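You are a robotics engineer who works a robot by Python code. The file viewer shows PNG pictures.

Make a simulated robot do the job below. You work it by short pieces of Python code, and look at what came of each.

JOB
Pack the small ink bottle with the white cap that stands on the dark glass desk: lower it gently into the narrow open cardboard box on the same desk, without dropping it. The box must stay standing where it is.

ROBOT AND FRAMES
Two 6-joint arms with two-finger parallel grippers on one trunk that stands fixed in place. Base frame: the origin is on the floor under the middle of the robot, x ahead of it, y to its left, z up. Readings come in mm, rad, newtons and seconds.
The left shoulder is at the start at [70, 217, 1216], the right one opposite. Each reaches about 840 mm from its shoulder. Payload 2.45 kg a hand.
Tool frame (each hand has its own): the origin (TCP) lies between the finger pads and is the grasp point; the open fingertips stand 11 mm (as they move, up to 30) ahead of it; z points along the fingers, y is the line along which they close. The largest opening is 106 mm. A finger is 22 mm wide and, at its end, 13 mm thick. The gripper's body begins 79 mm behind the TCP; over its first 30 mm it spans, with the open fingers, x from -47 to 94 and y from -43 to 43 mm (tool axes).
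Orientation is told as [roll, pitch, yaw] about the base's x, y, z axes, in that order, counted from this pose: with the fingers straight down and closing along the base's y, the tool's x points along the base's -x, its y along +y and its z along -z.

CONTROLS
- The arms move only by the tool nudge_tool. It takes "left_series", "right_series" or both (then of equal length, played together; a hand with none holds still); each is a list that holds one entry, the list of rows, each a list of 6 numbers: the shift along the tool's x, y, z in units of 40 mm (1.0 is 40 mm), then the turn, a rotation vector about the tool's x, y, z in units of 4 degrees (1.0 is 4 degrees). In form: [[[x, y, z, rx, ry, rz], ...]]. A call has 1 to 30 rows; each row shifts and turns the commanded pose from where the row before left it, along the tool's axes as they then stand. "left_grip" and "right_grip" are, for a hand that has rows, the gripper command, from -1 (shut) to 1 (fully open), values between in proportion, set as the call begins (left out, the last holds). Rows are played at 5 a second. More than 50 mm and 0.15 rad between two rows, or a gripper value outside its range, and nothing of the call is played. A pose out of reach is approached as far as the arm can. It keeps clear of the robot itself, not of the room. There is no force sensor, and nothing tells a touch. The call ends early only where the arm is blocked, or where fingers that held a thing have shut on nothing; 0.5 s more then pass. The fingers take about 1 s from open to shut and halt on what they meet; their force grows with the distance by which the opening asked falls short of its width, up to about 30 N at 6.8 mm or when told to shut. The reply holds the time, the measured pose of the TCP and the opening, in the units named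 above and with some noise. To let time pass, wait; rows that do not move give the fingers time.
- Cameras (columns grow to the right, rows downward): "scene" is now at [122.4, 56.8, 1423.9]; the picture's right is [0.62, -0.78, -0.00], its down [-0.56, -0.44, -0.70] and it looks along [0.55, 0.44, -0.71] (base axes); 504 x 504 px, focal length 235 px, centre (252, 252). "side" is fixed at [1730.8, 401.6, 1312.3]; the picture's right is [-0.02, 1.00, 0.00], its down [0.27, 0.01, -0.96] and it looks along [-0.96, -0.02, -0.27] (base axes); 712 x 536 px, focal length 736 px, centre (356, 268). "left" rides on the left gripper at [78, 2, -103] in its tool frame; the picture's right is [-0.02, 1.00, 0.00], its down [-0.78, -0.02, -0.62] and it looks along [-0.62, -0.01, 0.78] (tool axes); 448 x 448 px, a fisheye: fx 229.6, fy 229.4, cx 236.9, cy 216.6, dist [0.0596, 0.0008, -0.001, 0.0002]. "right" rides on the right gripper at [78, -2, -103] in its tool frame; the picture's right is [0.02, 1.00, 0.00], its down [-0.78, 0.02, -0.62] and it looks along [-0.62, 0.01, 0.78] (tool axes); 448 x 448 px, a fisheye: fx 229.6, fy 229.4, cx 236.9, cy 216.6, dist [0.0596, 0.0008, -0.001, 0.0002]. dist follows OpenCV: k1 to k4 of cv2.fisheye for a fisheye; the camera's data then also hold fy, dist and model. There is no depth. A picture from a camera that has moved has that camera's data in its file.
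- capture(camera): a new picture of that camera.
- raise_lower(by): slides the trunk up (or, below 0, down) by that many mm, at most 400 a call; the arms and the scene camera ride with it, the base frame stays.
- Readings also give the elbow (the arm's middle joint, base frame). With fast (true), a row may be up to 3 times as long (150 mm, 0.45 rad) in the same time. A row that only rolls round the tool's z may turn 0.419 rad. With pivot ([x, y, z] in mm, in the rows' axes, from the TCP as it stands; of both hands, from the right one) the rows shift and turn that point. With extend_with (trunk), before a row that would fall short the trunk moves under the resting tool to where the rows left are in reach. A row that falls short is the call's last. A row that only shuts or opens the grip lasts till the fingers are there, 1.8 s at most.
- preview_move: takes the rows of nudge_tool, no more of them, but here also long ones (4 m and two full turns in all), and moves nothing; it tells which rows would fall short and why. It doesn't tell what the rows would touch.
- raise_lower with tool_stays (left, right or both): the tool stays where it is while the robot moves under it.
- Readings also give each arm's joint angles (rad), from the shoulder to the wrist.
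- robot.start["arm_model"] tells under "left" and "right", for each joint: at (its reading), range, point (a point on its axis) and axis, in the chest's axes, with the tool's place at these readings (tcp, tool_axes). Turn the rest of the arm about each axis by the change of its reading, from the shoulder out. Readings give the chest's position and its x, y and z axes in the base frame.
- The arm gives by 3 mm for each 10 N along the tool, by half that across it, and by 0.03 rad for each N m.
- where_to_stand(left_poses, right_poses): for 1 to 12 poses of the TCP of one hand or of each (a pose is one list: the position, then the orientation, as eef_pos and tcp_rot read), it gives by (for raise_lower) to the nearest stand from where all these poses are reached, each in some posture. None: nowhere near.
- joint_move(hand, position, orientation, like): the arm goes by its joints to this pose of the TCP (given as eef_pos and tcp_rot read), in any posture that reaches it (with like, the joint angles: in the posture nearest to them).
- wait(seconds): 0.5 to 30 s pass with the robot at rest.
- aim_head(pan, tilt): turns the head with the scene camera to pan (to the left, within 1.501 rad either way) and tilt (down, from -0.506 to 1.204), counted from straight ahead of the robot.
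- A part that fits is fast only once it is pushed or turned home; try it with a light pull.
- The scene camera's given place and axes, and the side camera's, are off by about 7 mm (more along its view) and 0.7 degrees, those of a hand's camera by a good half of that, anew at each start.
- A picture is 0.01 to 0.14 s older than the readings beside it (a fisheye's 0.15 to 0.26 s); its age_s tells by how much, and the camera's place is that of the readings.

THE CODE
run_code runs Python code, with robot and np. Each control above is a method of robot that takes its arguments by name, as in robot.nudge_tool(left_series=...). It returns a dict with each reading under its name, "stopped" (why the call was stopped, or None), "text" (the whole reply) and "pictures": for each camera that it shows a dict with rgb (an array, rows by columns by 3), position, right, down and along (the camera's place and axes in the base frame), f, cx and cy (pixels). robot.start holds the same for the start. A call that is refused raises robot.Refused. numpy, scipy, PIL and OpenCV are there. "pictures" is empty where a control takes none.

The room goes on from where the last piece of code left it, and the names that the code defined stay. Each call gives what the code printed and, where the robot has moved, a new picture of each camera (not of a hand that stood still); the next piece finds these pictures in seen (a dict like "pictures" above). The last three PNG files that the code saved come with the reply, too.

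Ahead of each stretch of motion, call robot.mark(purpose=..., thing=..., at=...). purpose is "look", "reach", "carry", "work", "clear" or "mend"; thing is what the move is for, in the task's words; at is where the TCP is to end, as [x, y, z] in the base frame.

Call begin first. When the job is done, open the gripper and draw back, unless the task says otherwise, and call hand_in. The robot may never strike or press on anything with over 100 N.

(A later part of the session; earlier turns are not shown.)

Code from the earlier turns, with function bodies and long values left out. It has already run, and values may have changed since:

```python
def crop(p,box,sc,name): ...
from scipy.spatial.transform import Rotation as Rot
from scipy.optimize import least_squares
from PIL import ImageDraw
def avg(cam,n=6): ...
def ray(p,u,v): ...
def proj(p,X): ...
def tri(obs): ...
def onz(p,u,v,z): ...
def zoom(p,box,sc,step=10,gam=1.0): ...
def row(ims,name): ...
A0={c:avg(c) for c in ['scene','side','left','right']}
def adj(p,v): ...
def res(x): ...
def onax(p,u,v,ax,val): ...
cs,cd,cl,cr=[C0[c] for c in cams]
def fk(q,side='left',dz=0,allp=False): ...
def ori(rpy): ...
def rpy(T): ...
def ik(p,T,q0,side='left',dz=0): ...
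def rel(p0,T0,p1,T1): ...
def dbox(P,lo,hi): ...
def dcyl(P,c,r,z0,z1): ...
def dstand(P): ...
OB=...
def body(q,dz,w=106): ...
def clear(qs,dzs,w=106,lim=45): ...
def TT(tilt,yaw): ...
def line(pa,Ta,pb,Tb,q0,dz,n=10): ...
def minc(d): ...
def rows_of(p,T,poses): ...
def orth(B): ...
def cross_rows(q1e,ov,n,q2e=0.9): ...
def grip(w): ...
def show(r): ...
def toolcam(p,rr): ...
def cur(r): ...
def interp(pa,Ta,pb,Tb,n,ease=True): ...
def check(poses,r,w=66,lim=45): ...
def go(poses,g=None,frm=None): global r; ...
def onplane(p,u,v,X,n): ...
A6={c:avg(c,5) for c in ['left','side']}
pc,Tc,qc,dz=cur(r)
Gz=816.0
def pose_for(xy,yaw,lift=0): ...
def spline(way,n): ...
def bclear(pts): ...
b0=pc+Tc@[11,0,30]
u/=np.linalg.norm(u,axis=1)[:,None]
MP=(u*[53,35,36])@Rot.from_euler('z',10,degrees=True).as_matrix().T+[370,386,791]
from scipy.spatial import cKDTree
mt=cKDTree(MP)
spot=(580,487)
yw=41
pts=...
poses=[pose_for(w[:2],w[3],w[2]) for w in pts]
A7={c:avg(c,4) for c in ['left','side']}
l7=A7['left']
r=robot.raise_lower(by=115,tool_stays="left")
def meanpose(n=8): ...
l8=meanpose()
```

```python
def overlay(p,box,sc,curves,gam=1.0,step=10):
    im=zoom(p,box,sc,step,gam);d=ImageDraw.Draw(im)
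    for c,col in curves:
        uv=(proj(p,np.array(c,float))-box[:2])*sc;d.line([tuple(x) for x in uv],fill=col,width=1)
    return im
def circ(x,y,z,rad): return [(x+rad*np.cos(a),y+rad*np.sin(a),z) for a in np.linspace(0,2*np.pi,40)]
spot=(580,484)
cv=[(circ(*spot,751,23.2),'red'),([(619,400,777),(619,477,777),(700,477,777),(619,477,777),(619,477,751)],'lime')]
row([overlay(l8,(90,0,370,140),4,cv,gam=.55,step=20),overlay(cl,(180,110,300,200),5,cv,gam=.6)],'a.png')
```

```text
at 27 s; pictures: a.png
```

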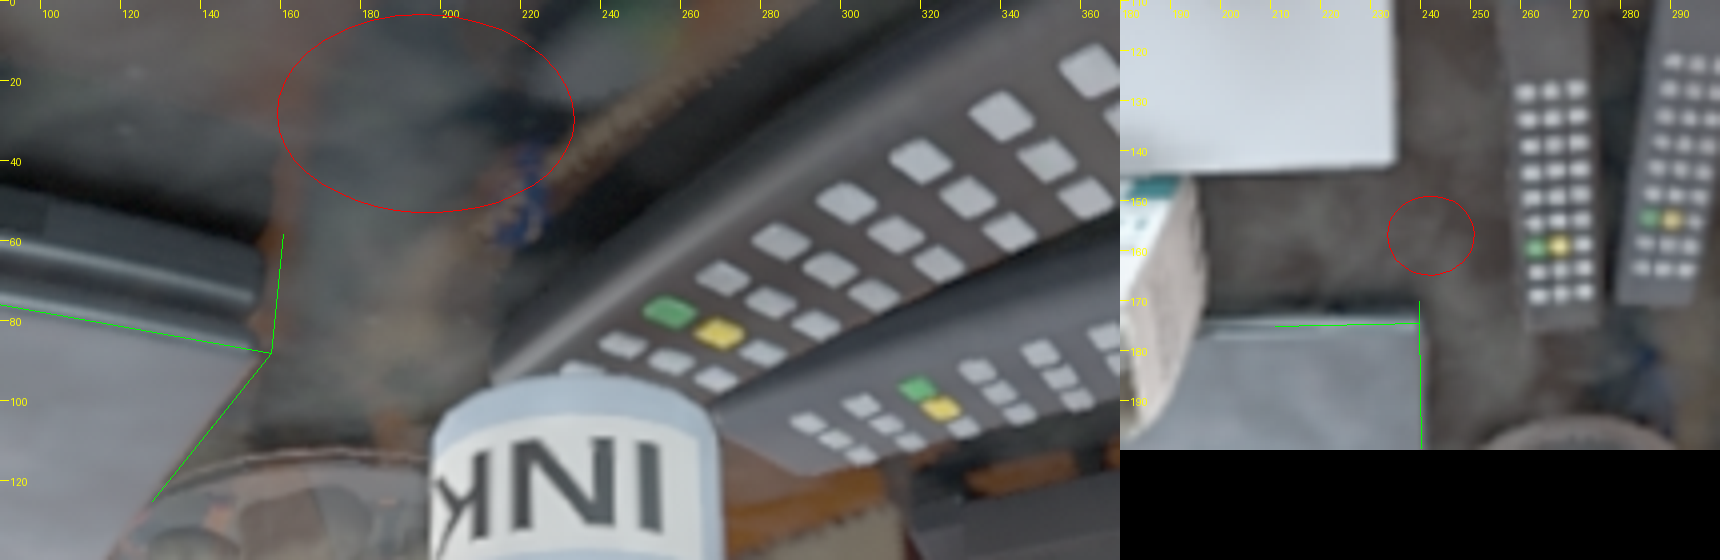

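```python
pc,Tc,qc,dz=cur(r);b=pc+Tc@[11,0,30];spot=(580,486)
pts=spline([(b[0],b[1],pc[2]-Gz,yw),(581,494,41,yw),(*spot,26,yw),(*spot,2.5,yw)],9)
poses=[pose_for(w[:2],w[3],w[2]) for w in pts];check(poses,r,36)
go(poses)
r9=r;A9={c:avg(c,4) for c in ['left','side']}
row([zoom(A6['left'],(185,50,285,150),5,gam=.6),zoom(A9['left'],(185,50,285,150),5,gam=.6),zoom(A9['side'],(300,280,460,430),4)],'a.png')
```

```text
ikerr 0.0 qend [ 0.046  0.548  0.     1.728 -0.135 -1.116  0.904] {'desk': (39, 'tip', 8), 'box': (19, 'body', 8), 'slap': (13, 'cam', 8), 'mouse': (16, 'cam', 8), 'dlap': (25, 'tip', 8), 'rem': (23, 'tip', 8)}
every row is in reach
{'stopped': None, 'clock': 29.3, 'left_eef_pos': [567.6, 476.3, 819.3], 'left_tcp_rot': [-0.001, -0.926, 0.719], 'left_gripper_width': 35.7, 'left_joint angles': [0.049, 0.548, 0.0, 1.726, -0.138, -1.114, 0.906], 'left_elbow': [111.6, 373.3, 918.4], 'chest position': [4.5, 2.4, 1170.1], 'right_eef_pos': [607.3, 16.5, 1175.6]}
err [0.648 1.719 0.8  ] [-0.    -0.002  0.   ]
at 29 s; pictures: scene, left, side, a.png
```

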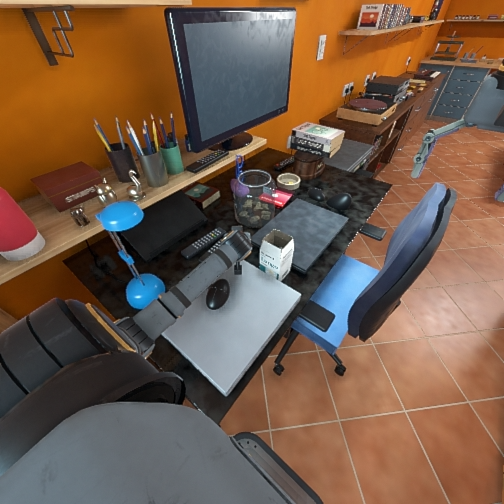

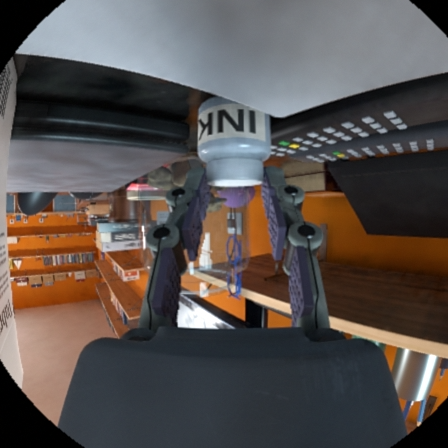

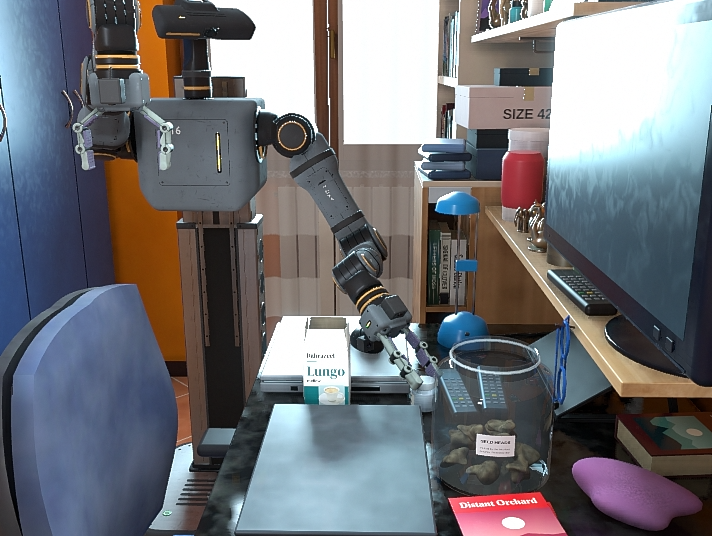

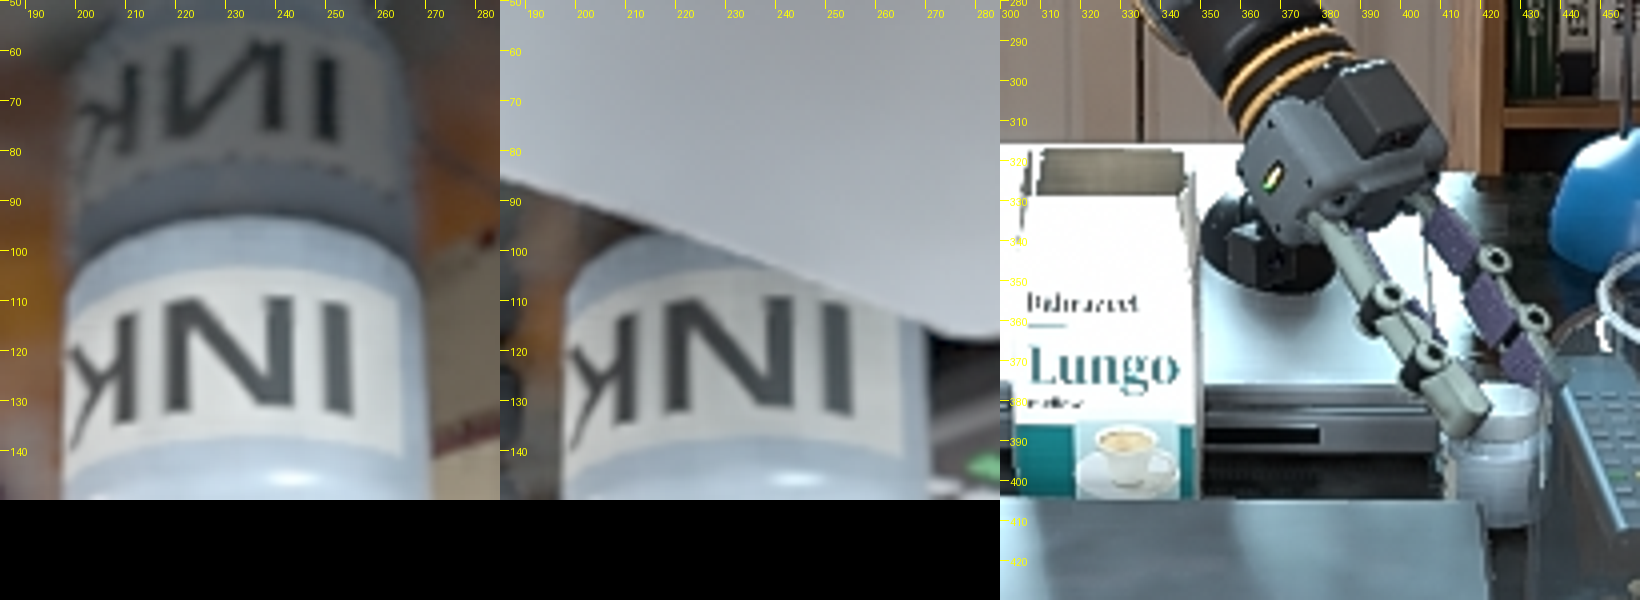

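```python
def botz(p,u,v,xy,rad=22.5):
    n=np.r_[p['position'][:2]-xy,0];n/=np.linalg.norm(n);return onplane(p,u,v,np.r_[xy,0]+rad*n,n)
pc,Tc,qc,dz=cur(r);b=pc+Tc@[11,0,30]
print(botz(cd,579.5,449.2,b0[:2]),botz(cd,426,411.8,b[:2]),b0,b)
row([zoom(A9['side'],(400,365,450,445),10,gam=.7),zoom(A6['side'],(550,400,600,480),10,gam=.7),zoom(A9['left'],(185,75,235,125),12,gam=.45)],'a.png')
```

```text
[714.333 714.05  756.706] [603.324 488.663 762.129] [691.619 716.701 789.86 ] [580.687 487.715 792.477]
at 29 s; pictures: a.png
```

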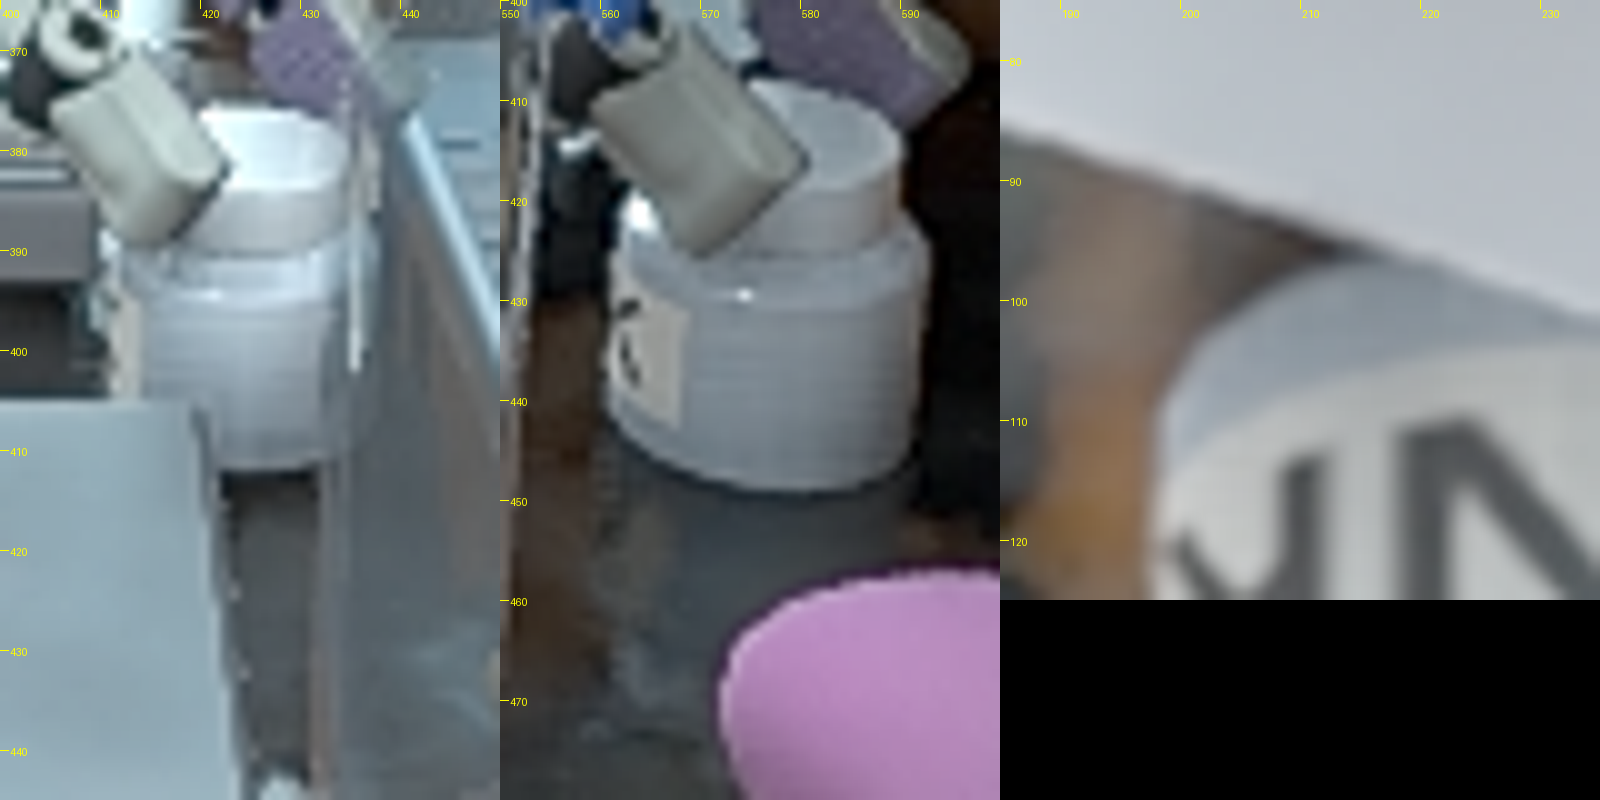

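```python
go(interp(pc,Tc,pc+[0,0,-4.3],Tc,2))
r10=r;A10={c:avg(c,4) for c in ['left','side']}
row([zoom(A10['side'],(400,365,450,445),10,gam=.7),zoom(A10['left'],(185,75,285,195),7,gam=.6)],'a.png')
```

```text
{'stopped': None, 'clock': 30.3, 'left_eef_pos': [566.0, 477.3, 815.4], 'left_tcp_rot': [0.002, -0.928, 0.719], 'left_gripper_width': 35.7, 'left_joint angles': [0.045, 0.543, 0.0, 1.717, -0.145, -1.101, 0.909], 'left_elbow': [111.8, 370.9, 918.1], 'chest position': [4.2, 2.2, 1170.1], 'right_eef_pos': [606.1, 16.4, 1176.4]}
err [-1.6  1.   0.4] [ 0.003 -0.     0.002]
at 30 s; pictures: scene, left, side, a.png
```

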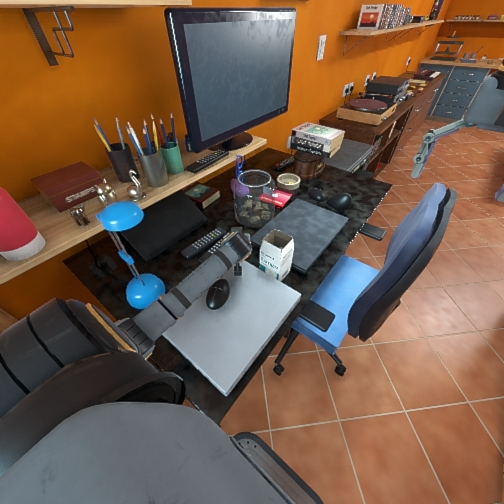

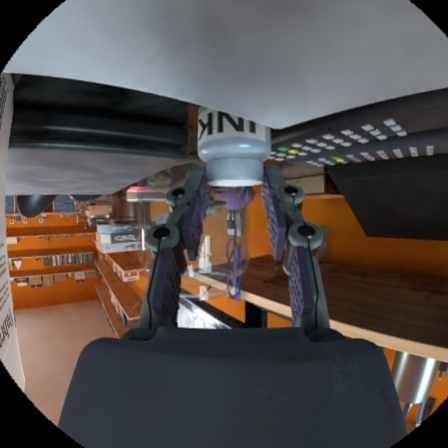

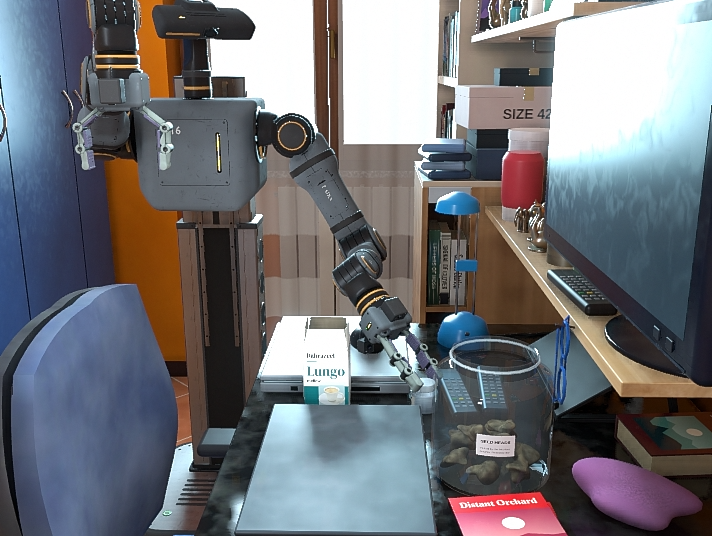

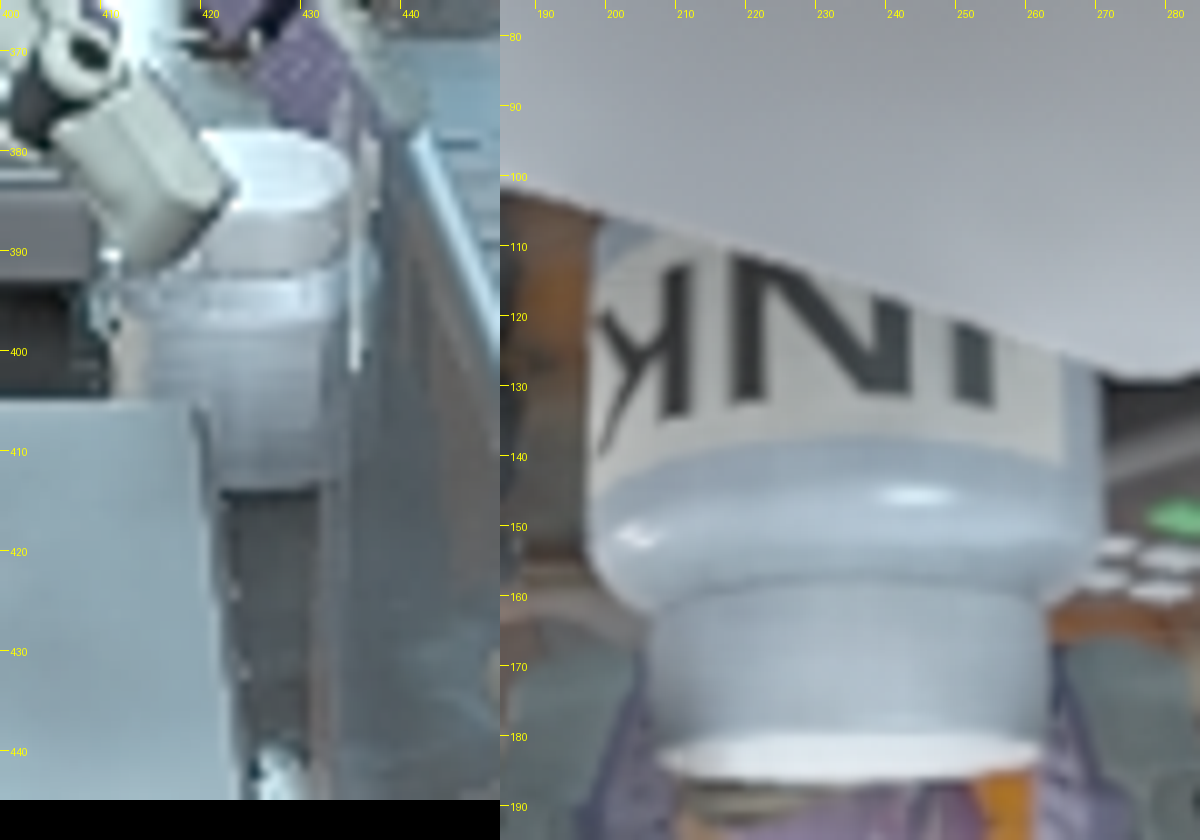

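```python
pc,Tc,qc,dz=cur(r);b=pc+Tc@[11,0,30];capz=b[2]+10.1
TV=TT(0,41);G2=np.array([b[0],b[1],capz-6.5+30])
tips=interp(pc+Tc@[0,0,30],Tc,G2+TV@[0,0,30],TV,11)
poses=[(a-B@[0,0,30]+[0,0,4*np.sin(np.pi*(i+1)/11)],B) for i,(a,B) in enumerate(tips)]
check(poses,r,54)
robot.mark(purpose="reach",thing="small ink bottle with the white cap",at=G2.tolist())
go([(pc,Tc)]*4+poses,grip(54))
r11=r;A11={c:avg(c,4) for c in ['left','side']}
row([zoom(A11['side'],(385,335,465,425),9,gam=.8),zoom(A11['left'],(165,110,305,230),7,gam=.8)],'a.png')
```

```text
ikerr 0.0 qend [ 0.819  0.533  0.     0.849  0.359 -1.731  0.368] {'desk': (38, 'tip', 0), 'box': (18, 'body', 0), 'slap': (18, 'cam', 0), 'mouse': (19, 'cam', 0), 'dlap': (16, 'tip', 10), 'rem': (19, 'tip', 10)}
every row is in reach
{'stopped': None, 'clock': 34.3, 'left_eef_pos': [579.4, 486.8, 821.3], 'left_tcp_rot': [0.001, 0.001, 0.709], 'left_gripper_width': 53.7, 'left_joint angles': [0.81, 0.531, 0.0, 0.866, 0.36, -1.735, 0.37], 'left_elbow': [274.1, 365.4, 1014.5], 'chest position': [5.0, 2.8, 1172.0], 'right_eef_pos': [607.0, 17.0, 1176.7]}
err [ 0.332 -2.018 -0.912] [ 0.     0.001 -0.007]
at 34 s; pictures: scene, left, side, a.png
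```

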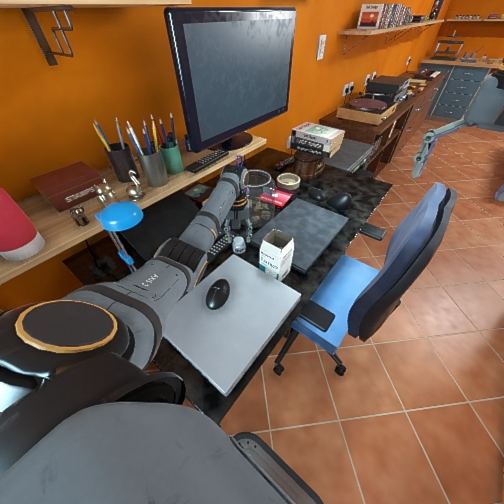

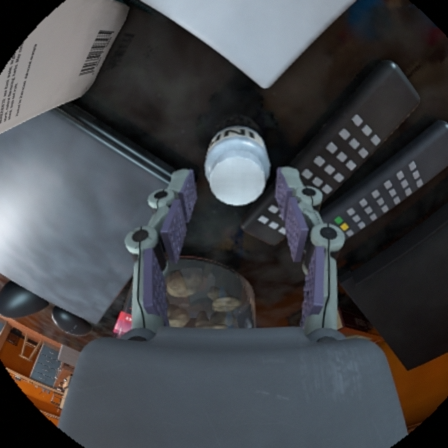

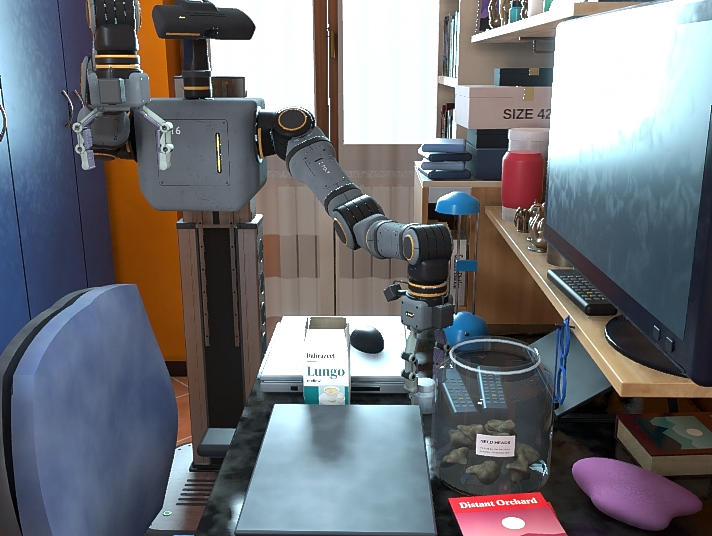

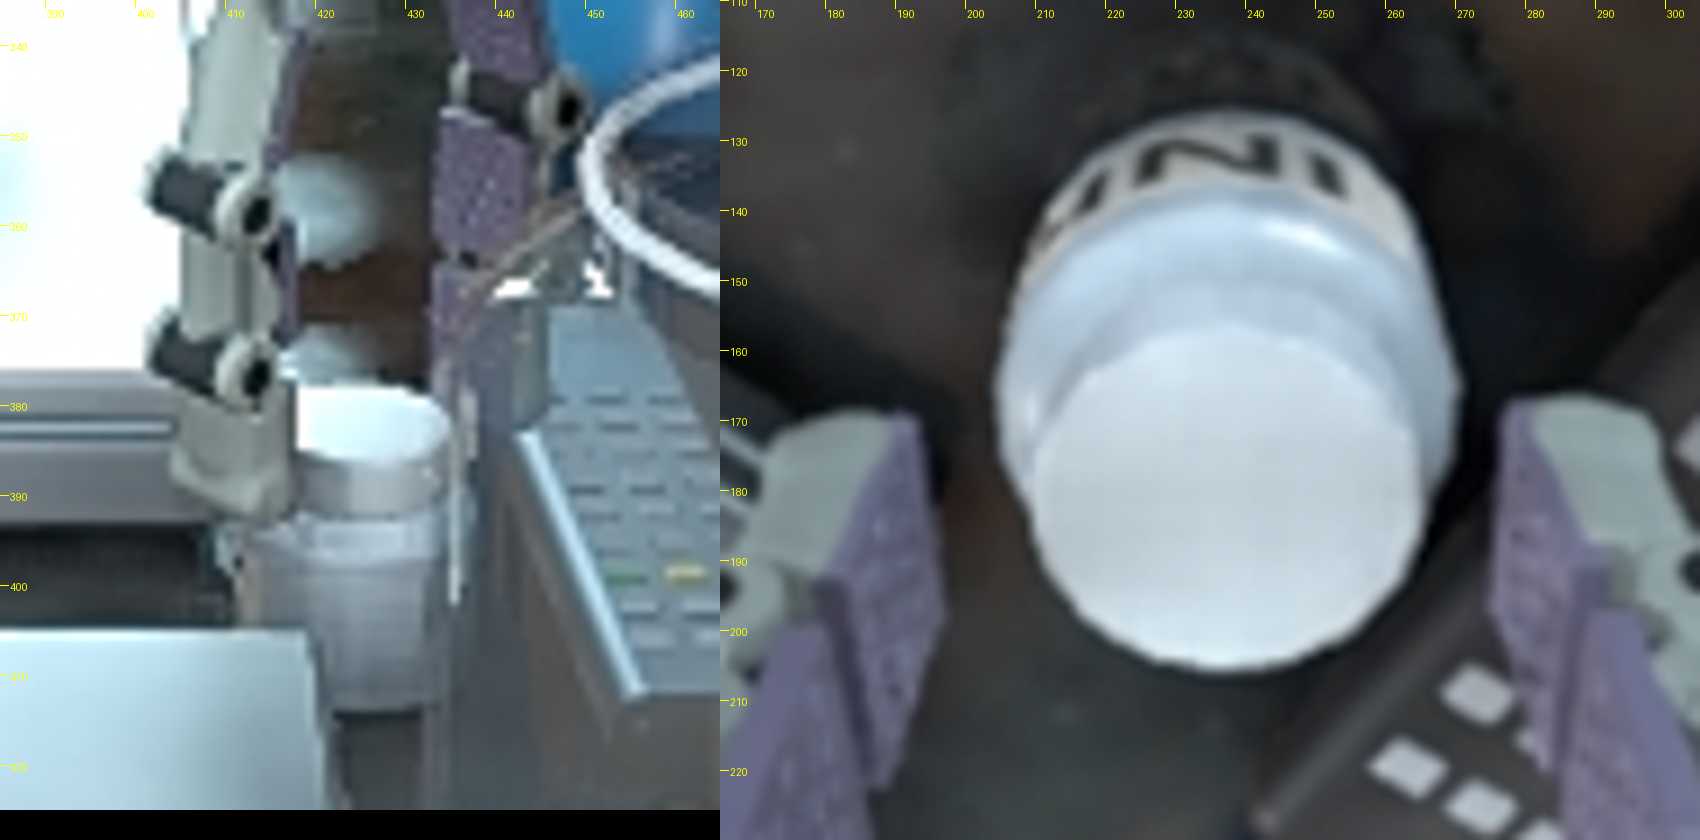

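```python
tn=dict(A0['left']);tn['position']=np.array([76.1,1.2,-103.8]);tn['right']=np.array([-.022,.9998,.001]);tn['down']=np.array([-.7825,-.0167,-.6224]);tn['along']=np.array([-.6223,-.0145,.7827])
def tipz(w): return 11+np.sqrt(51**2-(w/2-13)**2)-np.sqrt(51**2-40**2)
cal=[((145.3,185.2),(11,-53,11)),((153.3,212.5),(-11,-53,11)),((325.7,181),(11,53,11)),((318.7,210),(-11,53,11))]
for w,uvs in [(58,[(188.5,170.3),(193.5,197.5),(281.5,168.2),(278.5,196)]),(53.7,[(192.7,169.2),(197.3,198),(277.3,167.2),(274.5,196.5)]),(66.1,[(182,171.7),(186.8,199.5),(287.6,169.3),(284.2,197.5)])]:
    z=tipz(w);cal+=list(zip(uvs,[(11,-w/2,z),(-11,-w/2,z),(11,w/2,z),(-11,w/2,z)]))
s=least_squares(lambda v:np.r_[np.concatenate([(proj(adj(tn,v),X)-uv)/.6 for uv,X in cal]),v[:3]/2.5,v[3:]/.005]);tcal=adj(tn,s.x);print(s.x,np.abs(s.fun).mean(),tipz(53.7),tipz(35.7))
E=[(209.5,182),(265.7,180),(237,156.3),(238,206.3),(217,199),(258,198.5),(218,163.5),(255.5,162)]
def f(v): return [np.hypot(*(onplane(tcal,*uv,v,np.array([0,0,1.]))-v)[:2])-17.9 for uv in E]
s=least_squares(f,[0,0,23.]);print(s.x,s.fun)
pc,Tc,qc,dz=cur(r)
print(proj(cd,pc+Tc@[-11,-33,29]),proj(cd,pc+Tc@s.x))
```

```text
Traceback (most recent call last):
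  File "code43", line 7, in <module>
    s=least_squares(lambda v:np.r_[np.concatenate([(proj(adj(tn,v),X)-uv)/.6 for uv,X in cal]),v[:3]/2.5,v[3:]/.005]);tcal=adj(tn,s.x);print(s.x,np.abs(s.fun).mean(),tipz(53.7),tipz(35.7))
TypeError: least_squares() missing 1 required positional argument: 'x0'
at 34 s; pictures: none, as the robot has not moved
```

```python
s=least_squares(lambda v:np.r_[np.concatenate([(proj(adj(tn,v),X)-uv)/.6 for uv,X in cal]),v[:3]/2.5,v[3:]/.005],np.zeros(6));tcal=adj(tn,s.x);print(s.x,np.abs(s.fun).mean(),tipz(53.7),tipz(35.7))
E=[(209.5,182),(265.7,180),(237,156.3),(238,206.3),(217,199),(258,198.5),(218,163.5),(255.5,162)]
def f(v): return [np.hypot(*(onplane(tcal,*uv,v,np.array([0,0,1.]))-v)[:2])-17.9 for uv in E]
s=least_squares(f,[0,0,23.]);print(s.x,s.fun)
pc,Tc,qc,dz=cur(r)
print(proj(cd,pc+Tc@[-11,-33,29]),proj(cd,pc+Tc@s.x))
```

```text
[-0.511  1.523  1.871 -0.001 -0.001  0.001] 0.6344748531695736 28.444788909371546 30.13027945023473
[ 3.051  1.534 22.761] [-0.342 -0.221  0.243  0.149  0.198 -0.079 -0.053  0.088]
[414.674 396.642] [423.803 384.892]
at 34 s; pictures: none, as the robot has not moved
```

```python
r=robot.nudge_tool(left_series=[[[3.0/40,1.4/40,-1.0/40,0,0,0]]])
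r=robot.nudge_tool(left_series=[[[0]*6]],left_grip=grip(26));show(r)
r12=r;A12={c:avg(c,4) for c in ['left','side']}
row([zoom(A12['side'],(385,335,465,425),9,gam=.8),zoom(A12['left'],(155,110,315,230),7,gam=1.3)],'a.png')
```

```text
{'stopped': None, 'clock': 35.9, 'left_eef_pos': [576.0, 485.4, 823.2], 'left_tcp_rot': [0.005, -0.001, 0.711], 'left_gripper_width': 35.6, 'left_joint angles': [0.789, 0.539, 0.0, 0.901, 0.374, -1.749, 0.379], 'left_elbow': [271.0, 369.0, 1011.6], 'chest position': [4.9, 2.7, 1172.0], 'right_eef_pos': [606.9, 16.9, 1176.6]}
at 36 s; pictures: scene, left, side, a.png
```

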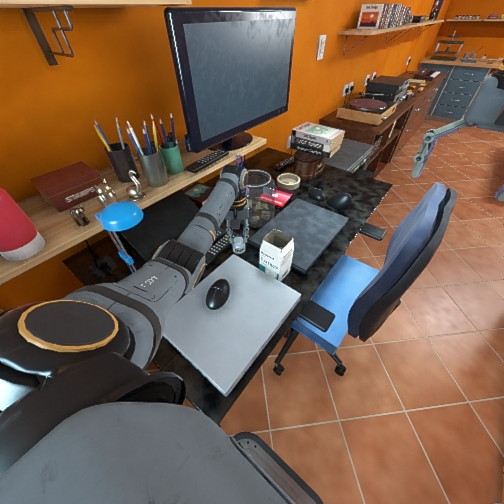

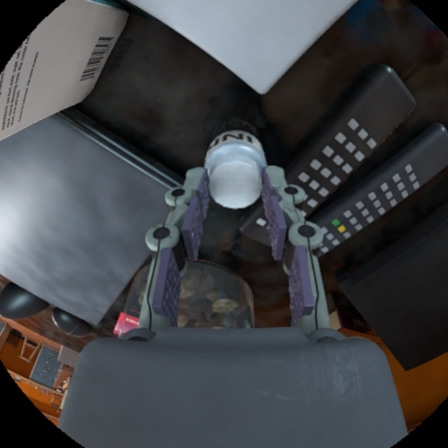

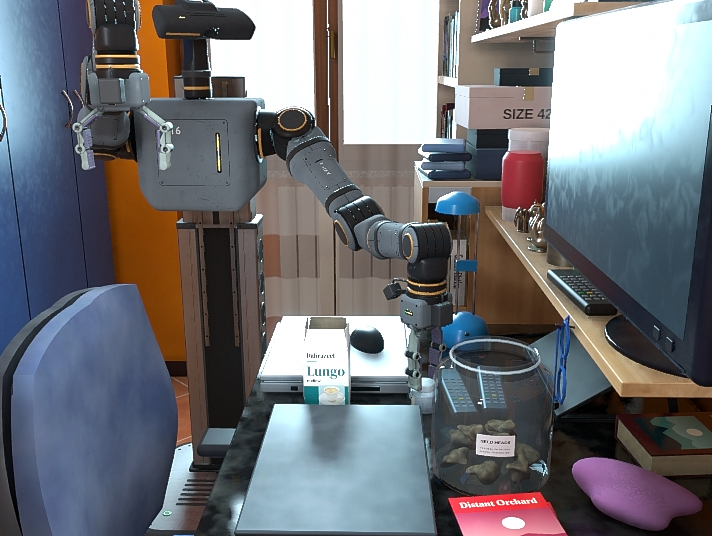

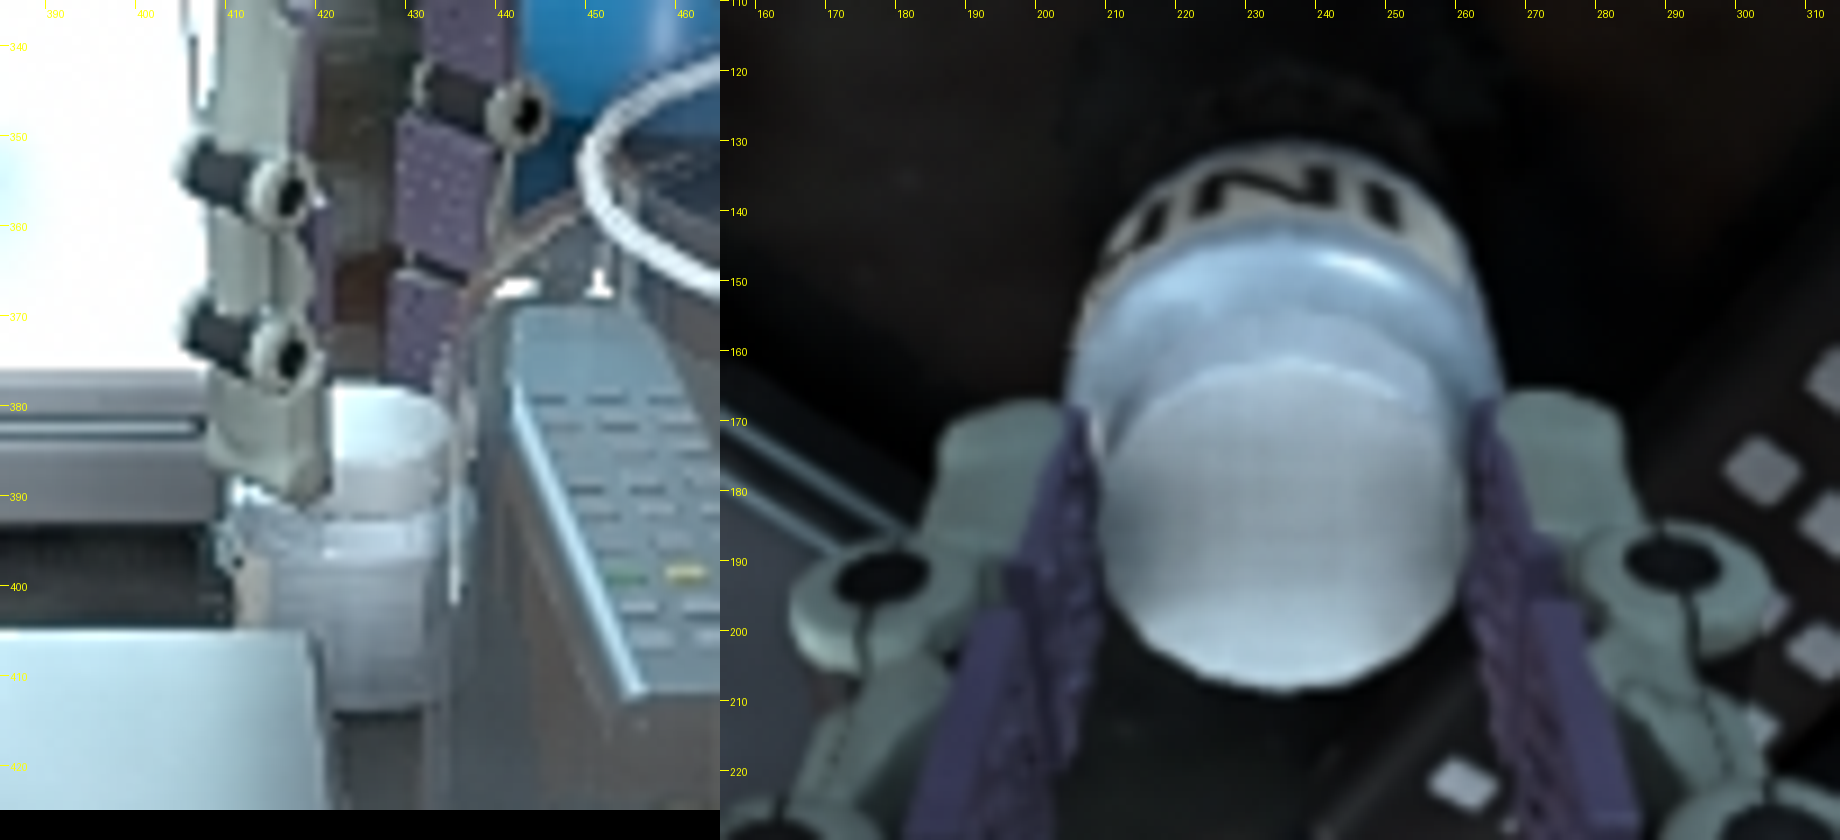

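```python
E=[(209.2,186),(261.8,184),(236,160.7),(236,209),(216,202),(255,201.5),(219,166.5),(253,166)]
s=least_squares(f,[0,0,23.]);print(s.x,s.fun);capT=s.x
robot.mark(purpose="carry",thing="small ink bottle with the white cap",at=[570.,322.,910.])
pc,Tc,qc,dz=cur(r);deskTCP=pc[2]
go(interp(pc,Tc,pc+[0,0,12],Tc,3))
A13={c:avg(c,4) for c in ['left','side']}
row([zoom(A13['side'],(385,335,465,425),9,gam=.8),zoom(A13['left'],(155,110,315,230),7,gam=1.3)],'a.png')
pc,Tc,qc,dz=cur(r);print(clear([qc]*6,np.linspace(dz,dz+175,6),36,lim=90))
for z in(1005,900):print(ik(np.array([567,320,z+4.]),TT(0,40),qc,dz=dz+175))
```

```text
[-1.747  0.159 26.578] [-0.699 -0.779  0.48   0.422  0.319 -0.096 -0.19   0.439]
{'stopped': None, 'clock': 37.2, 'left_eef_pos': [577.3, 486.0, 833.9], 'left_tcp_rot': [0.005, -0.001, 0.711], 'left_gripper_width': 35.6, 'left_joint angles': [0.798, 0.545, 0.0, 0.92, 0.375, -1.777, 0.384], 'left_elbow': [275.9, 369.6, 1013.1], 'chest position': [5.1, 2.9, 1172.0], 'right_eef_pos': [607.0, 17.1, 1176.6]}
err [ 1.3  0.6 -1.3] [0. 0. 0.]
{'desk': (52, 'tip', 0), 'lamp': (70, 'elbow', 1), 'jar': (77, 'body', 0), 'box': (69, 'cam', 0), 'slap': (43, 'tip', 0), 'dlap': (32, 'tip', 0), 'rem': (33, 'tip', 0)}
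(array([ 0.611,  0.263,  0.   ,  1.346,  0.233, -1.964,  0.635]), np.float64(2.805824452246569e-13))
(array([ 0.543,  0.226,  0.   ,  1.128,  0.194, -1.681,  0.601]), np.float64(2.1791772784174926e-11))
at 37 s; pictures: scene, left, side, a.png
```

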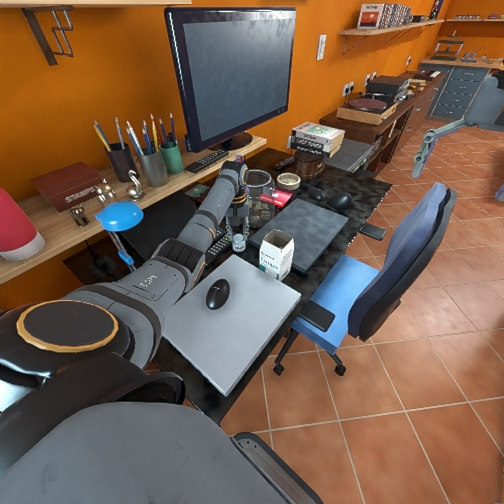

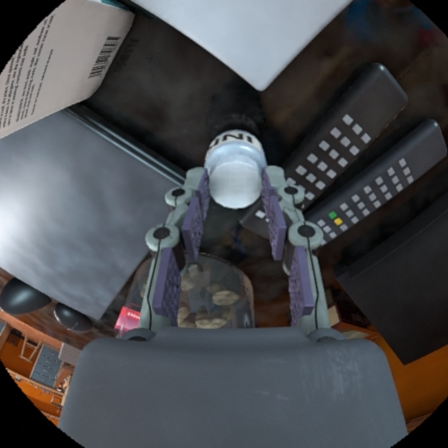

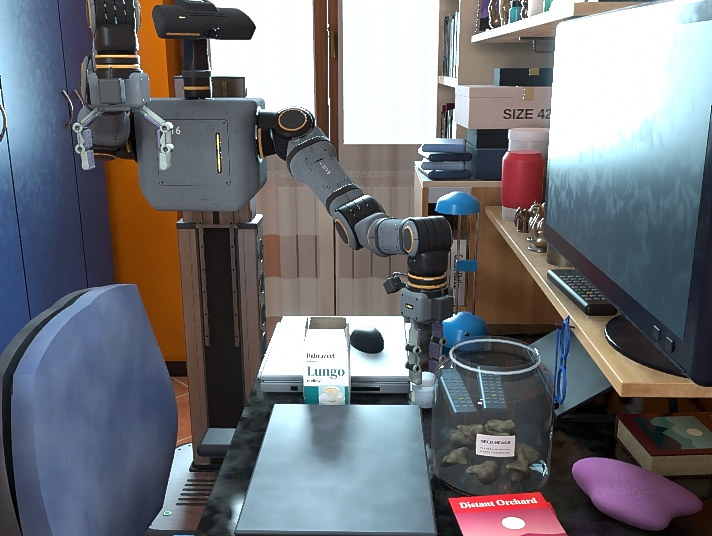

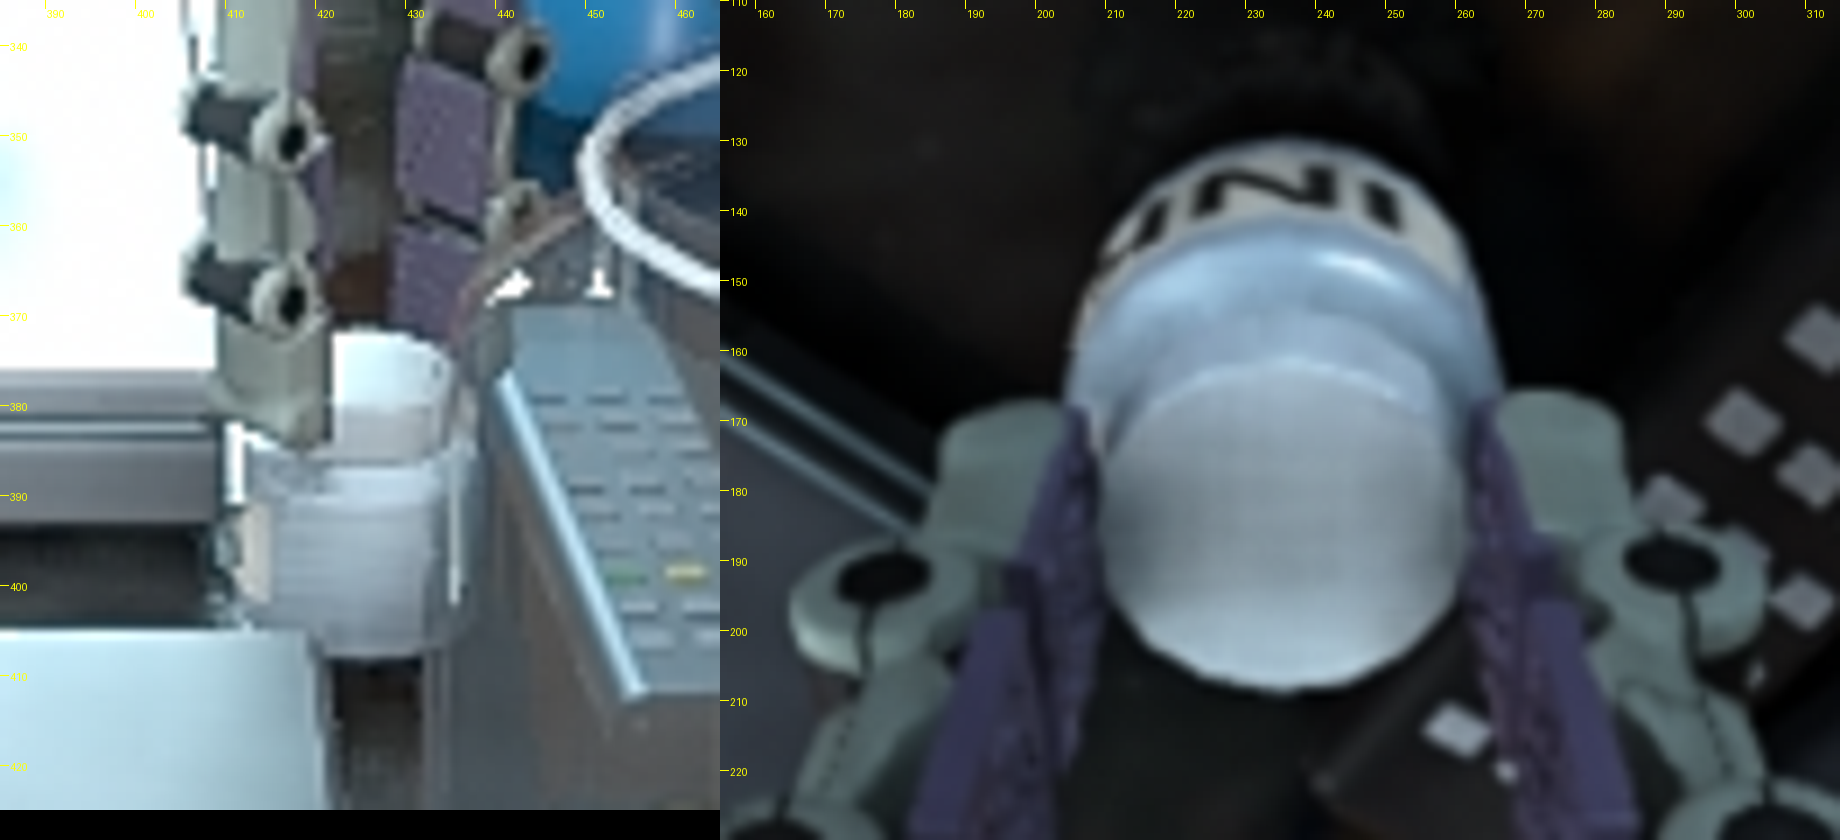

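```python
r=robot.raise_lower(by=175);show(r)
r14=r;A14={c:avg(c,6) for c in ['left','side','right','scene']}
row([zoom(A14['left'],(0,0,320,230),4.5,step=20)],'a.png')
row([zoom(A14['right'],(320,55,400,125),10),zoom(A14['scene'],(245,255,305,325),10)],'b.png')
```

```text
{'stopped': None, 'clock': 39.9, 'left_eef_pos': [576.0, 486.5, 1008.6], 'left_tcp_rot': [0.005, -0.001, 0.711], 'left_gripper_width': 35.6, 'left_joint angles': [0.794, 0.545, 0.0, 0.923, 0.377, -1.777, 0.384], 'left_elbow': [269.5, 369.1, 1187.2], 'chest position': [5.9, 2.3, 1345.9], 'right_eef_pos': [608.9, 16.5, 1351.5]}
at 40 s; pictures: scene, right, left, side, a.png, b.png
```

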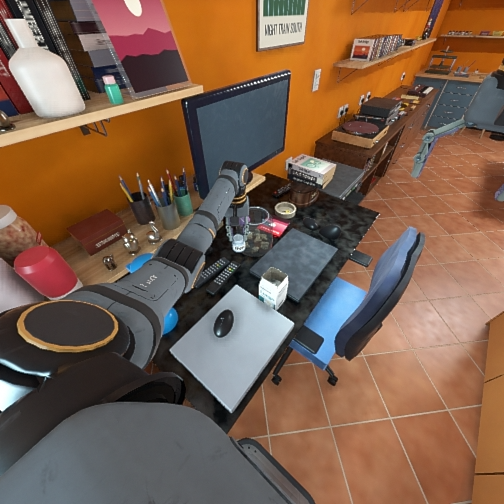

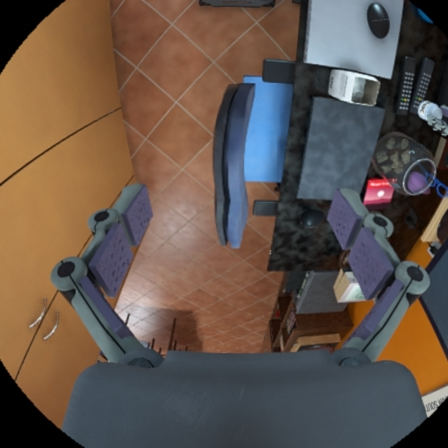

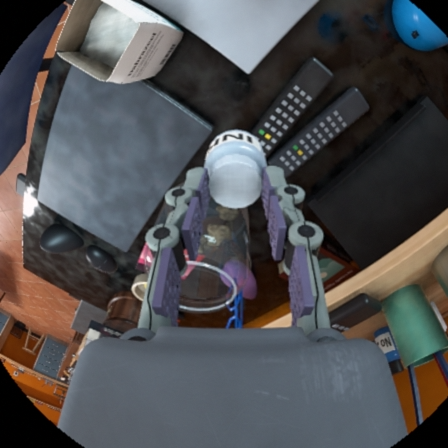

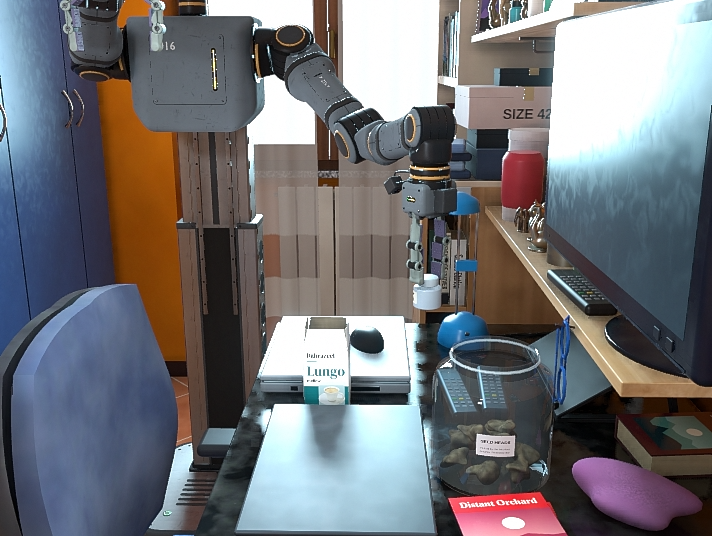

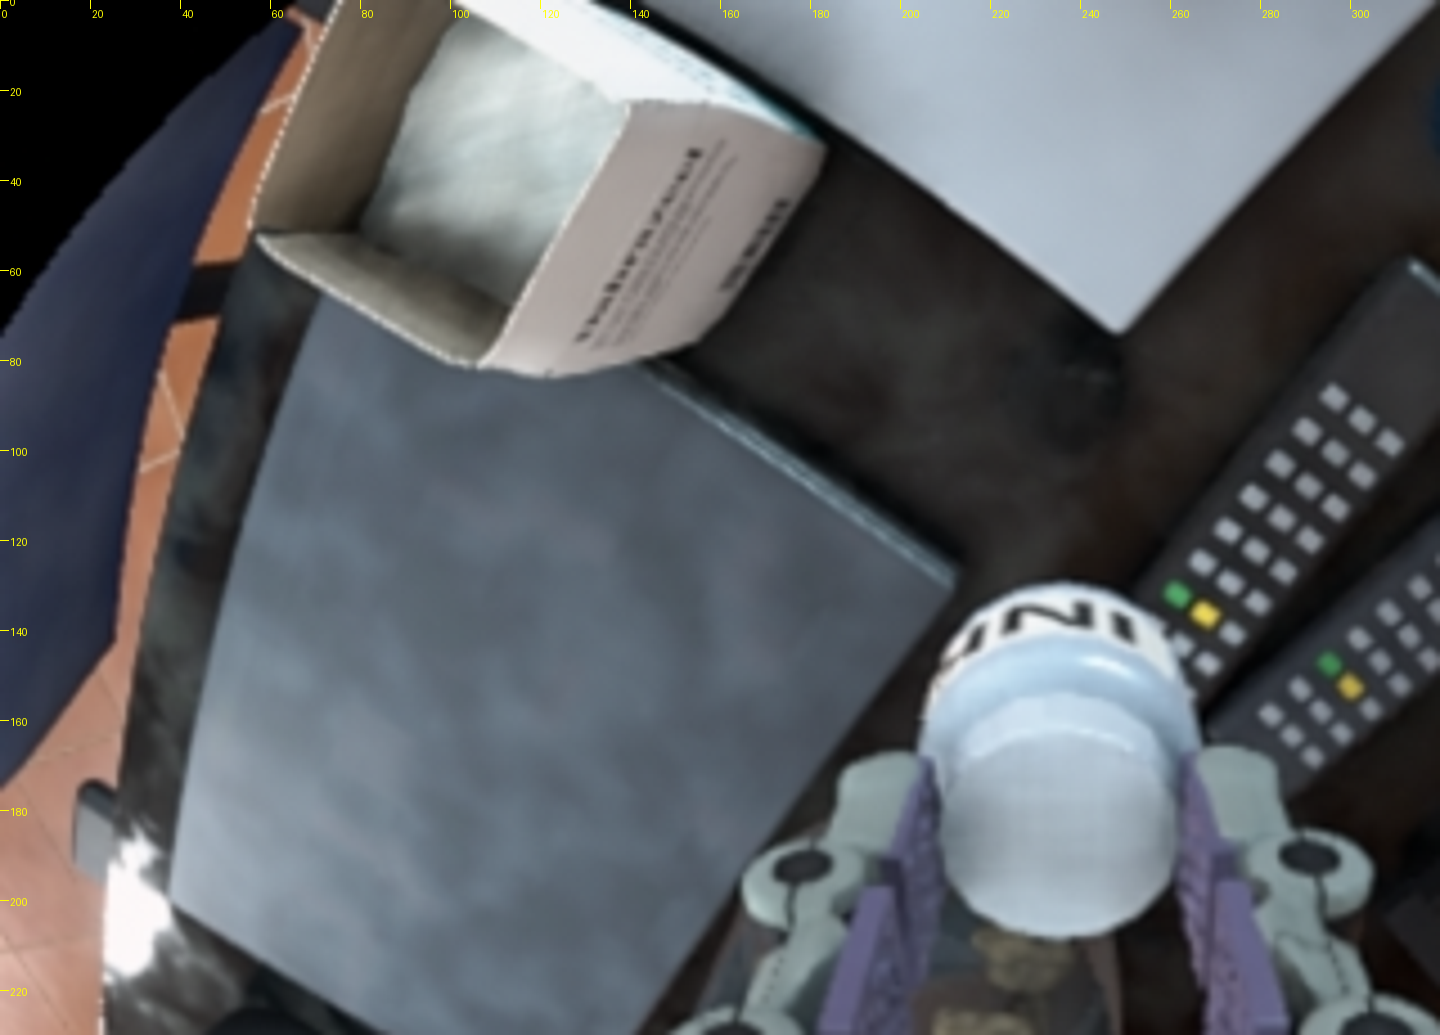

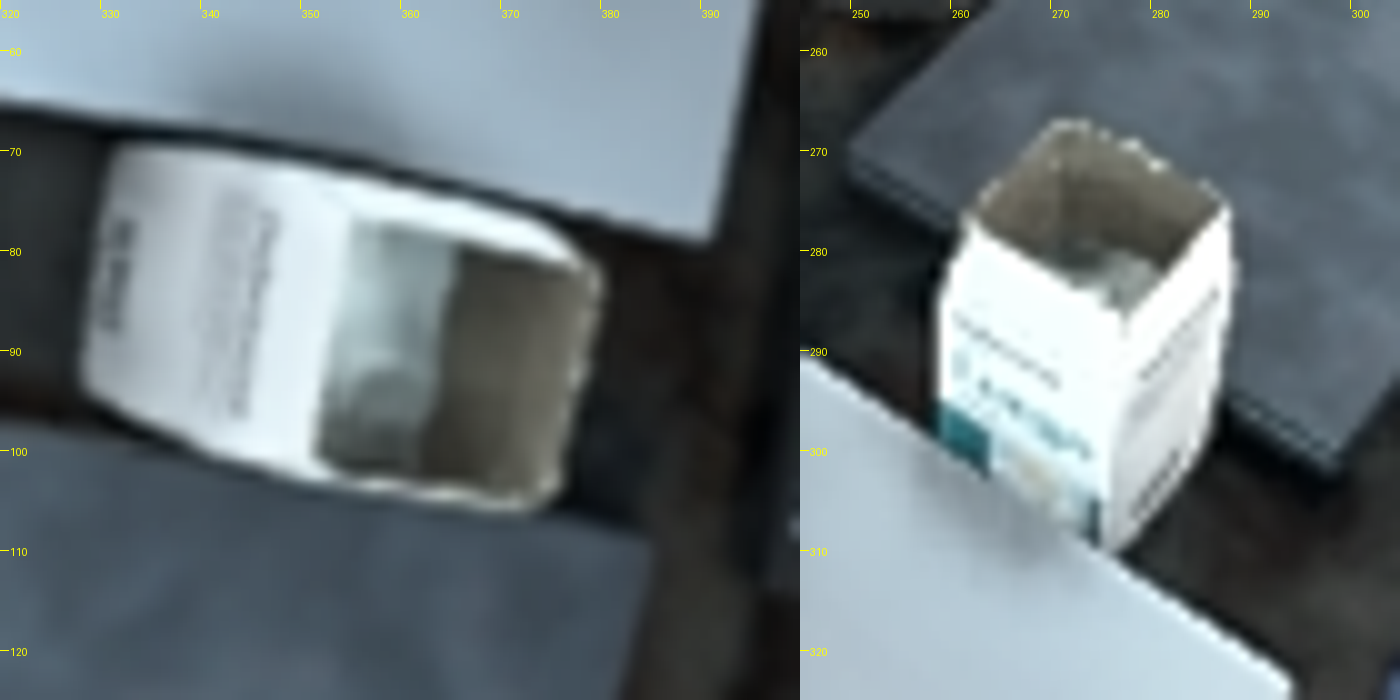

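```python
pc,Tc,qc,dz=cur(r);TV=TT(0,41)
poses=interp(pc,Tc,np.array([571,392,1000.]),TV,7);check(poses+[(np.array([570,322,994.]),TV)],r,36)
go(poses)
r15=r;A15={c:avg(c,12) for c in ['left']}
row([zoom(A14['left'],(45,0,175,110),6),zoom(A15['left'],(95,20,225,150),6)],'a.png')
```

```text
ikerr 0.0 qend [ 0.6    0.26   0.     1.33   0.229 -1.937  0.649] {}
every row is in reach
{'stopped': None, 'clock': 42.3, 'left_eef_pos': [572.5, 392.3, 1000.9], 'left_tcp_rot': [-0.005, 0.001, 0.718], 'left_gripper_width': 35.6, 'left_joint angles': [0.641, 0.412, 0.0, 1.227, 0.349, -1.887, 0.576], 'left_elbow': [255.4, 332.7, 1147.8], 'chest position': [5.5, 1.8, 1345.9], 'right_eef_pos': [608.5, 16.0, 1351.7]}
err [1.5 0.3 0.9] [-0.004 -0.003  0.002]
at 42 s; pictures: scene, left, side, a.png
```

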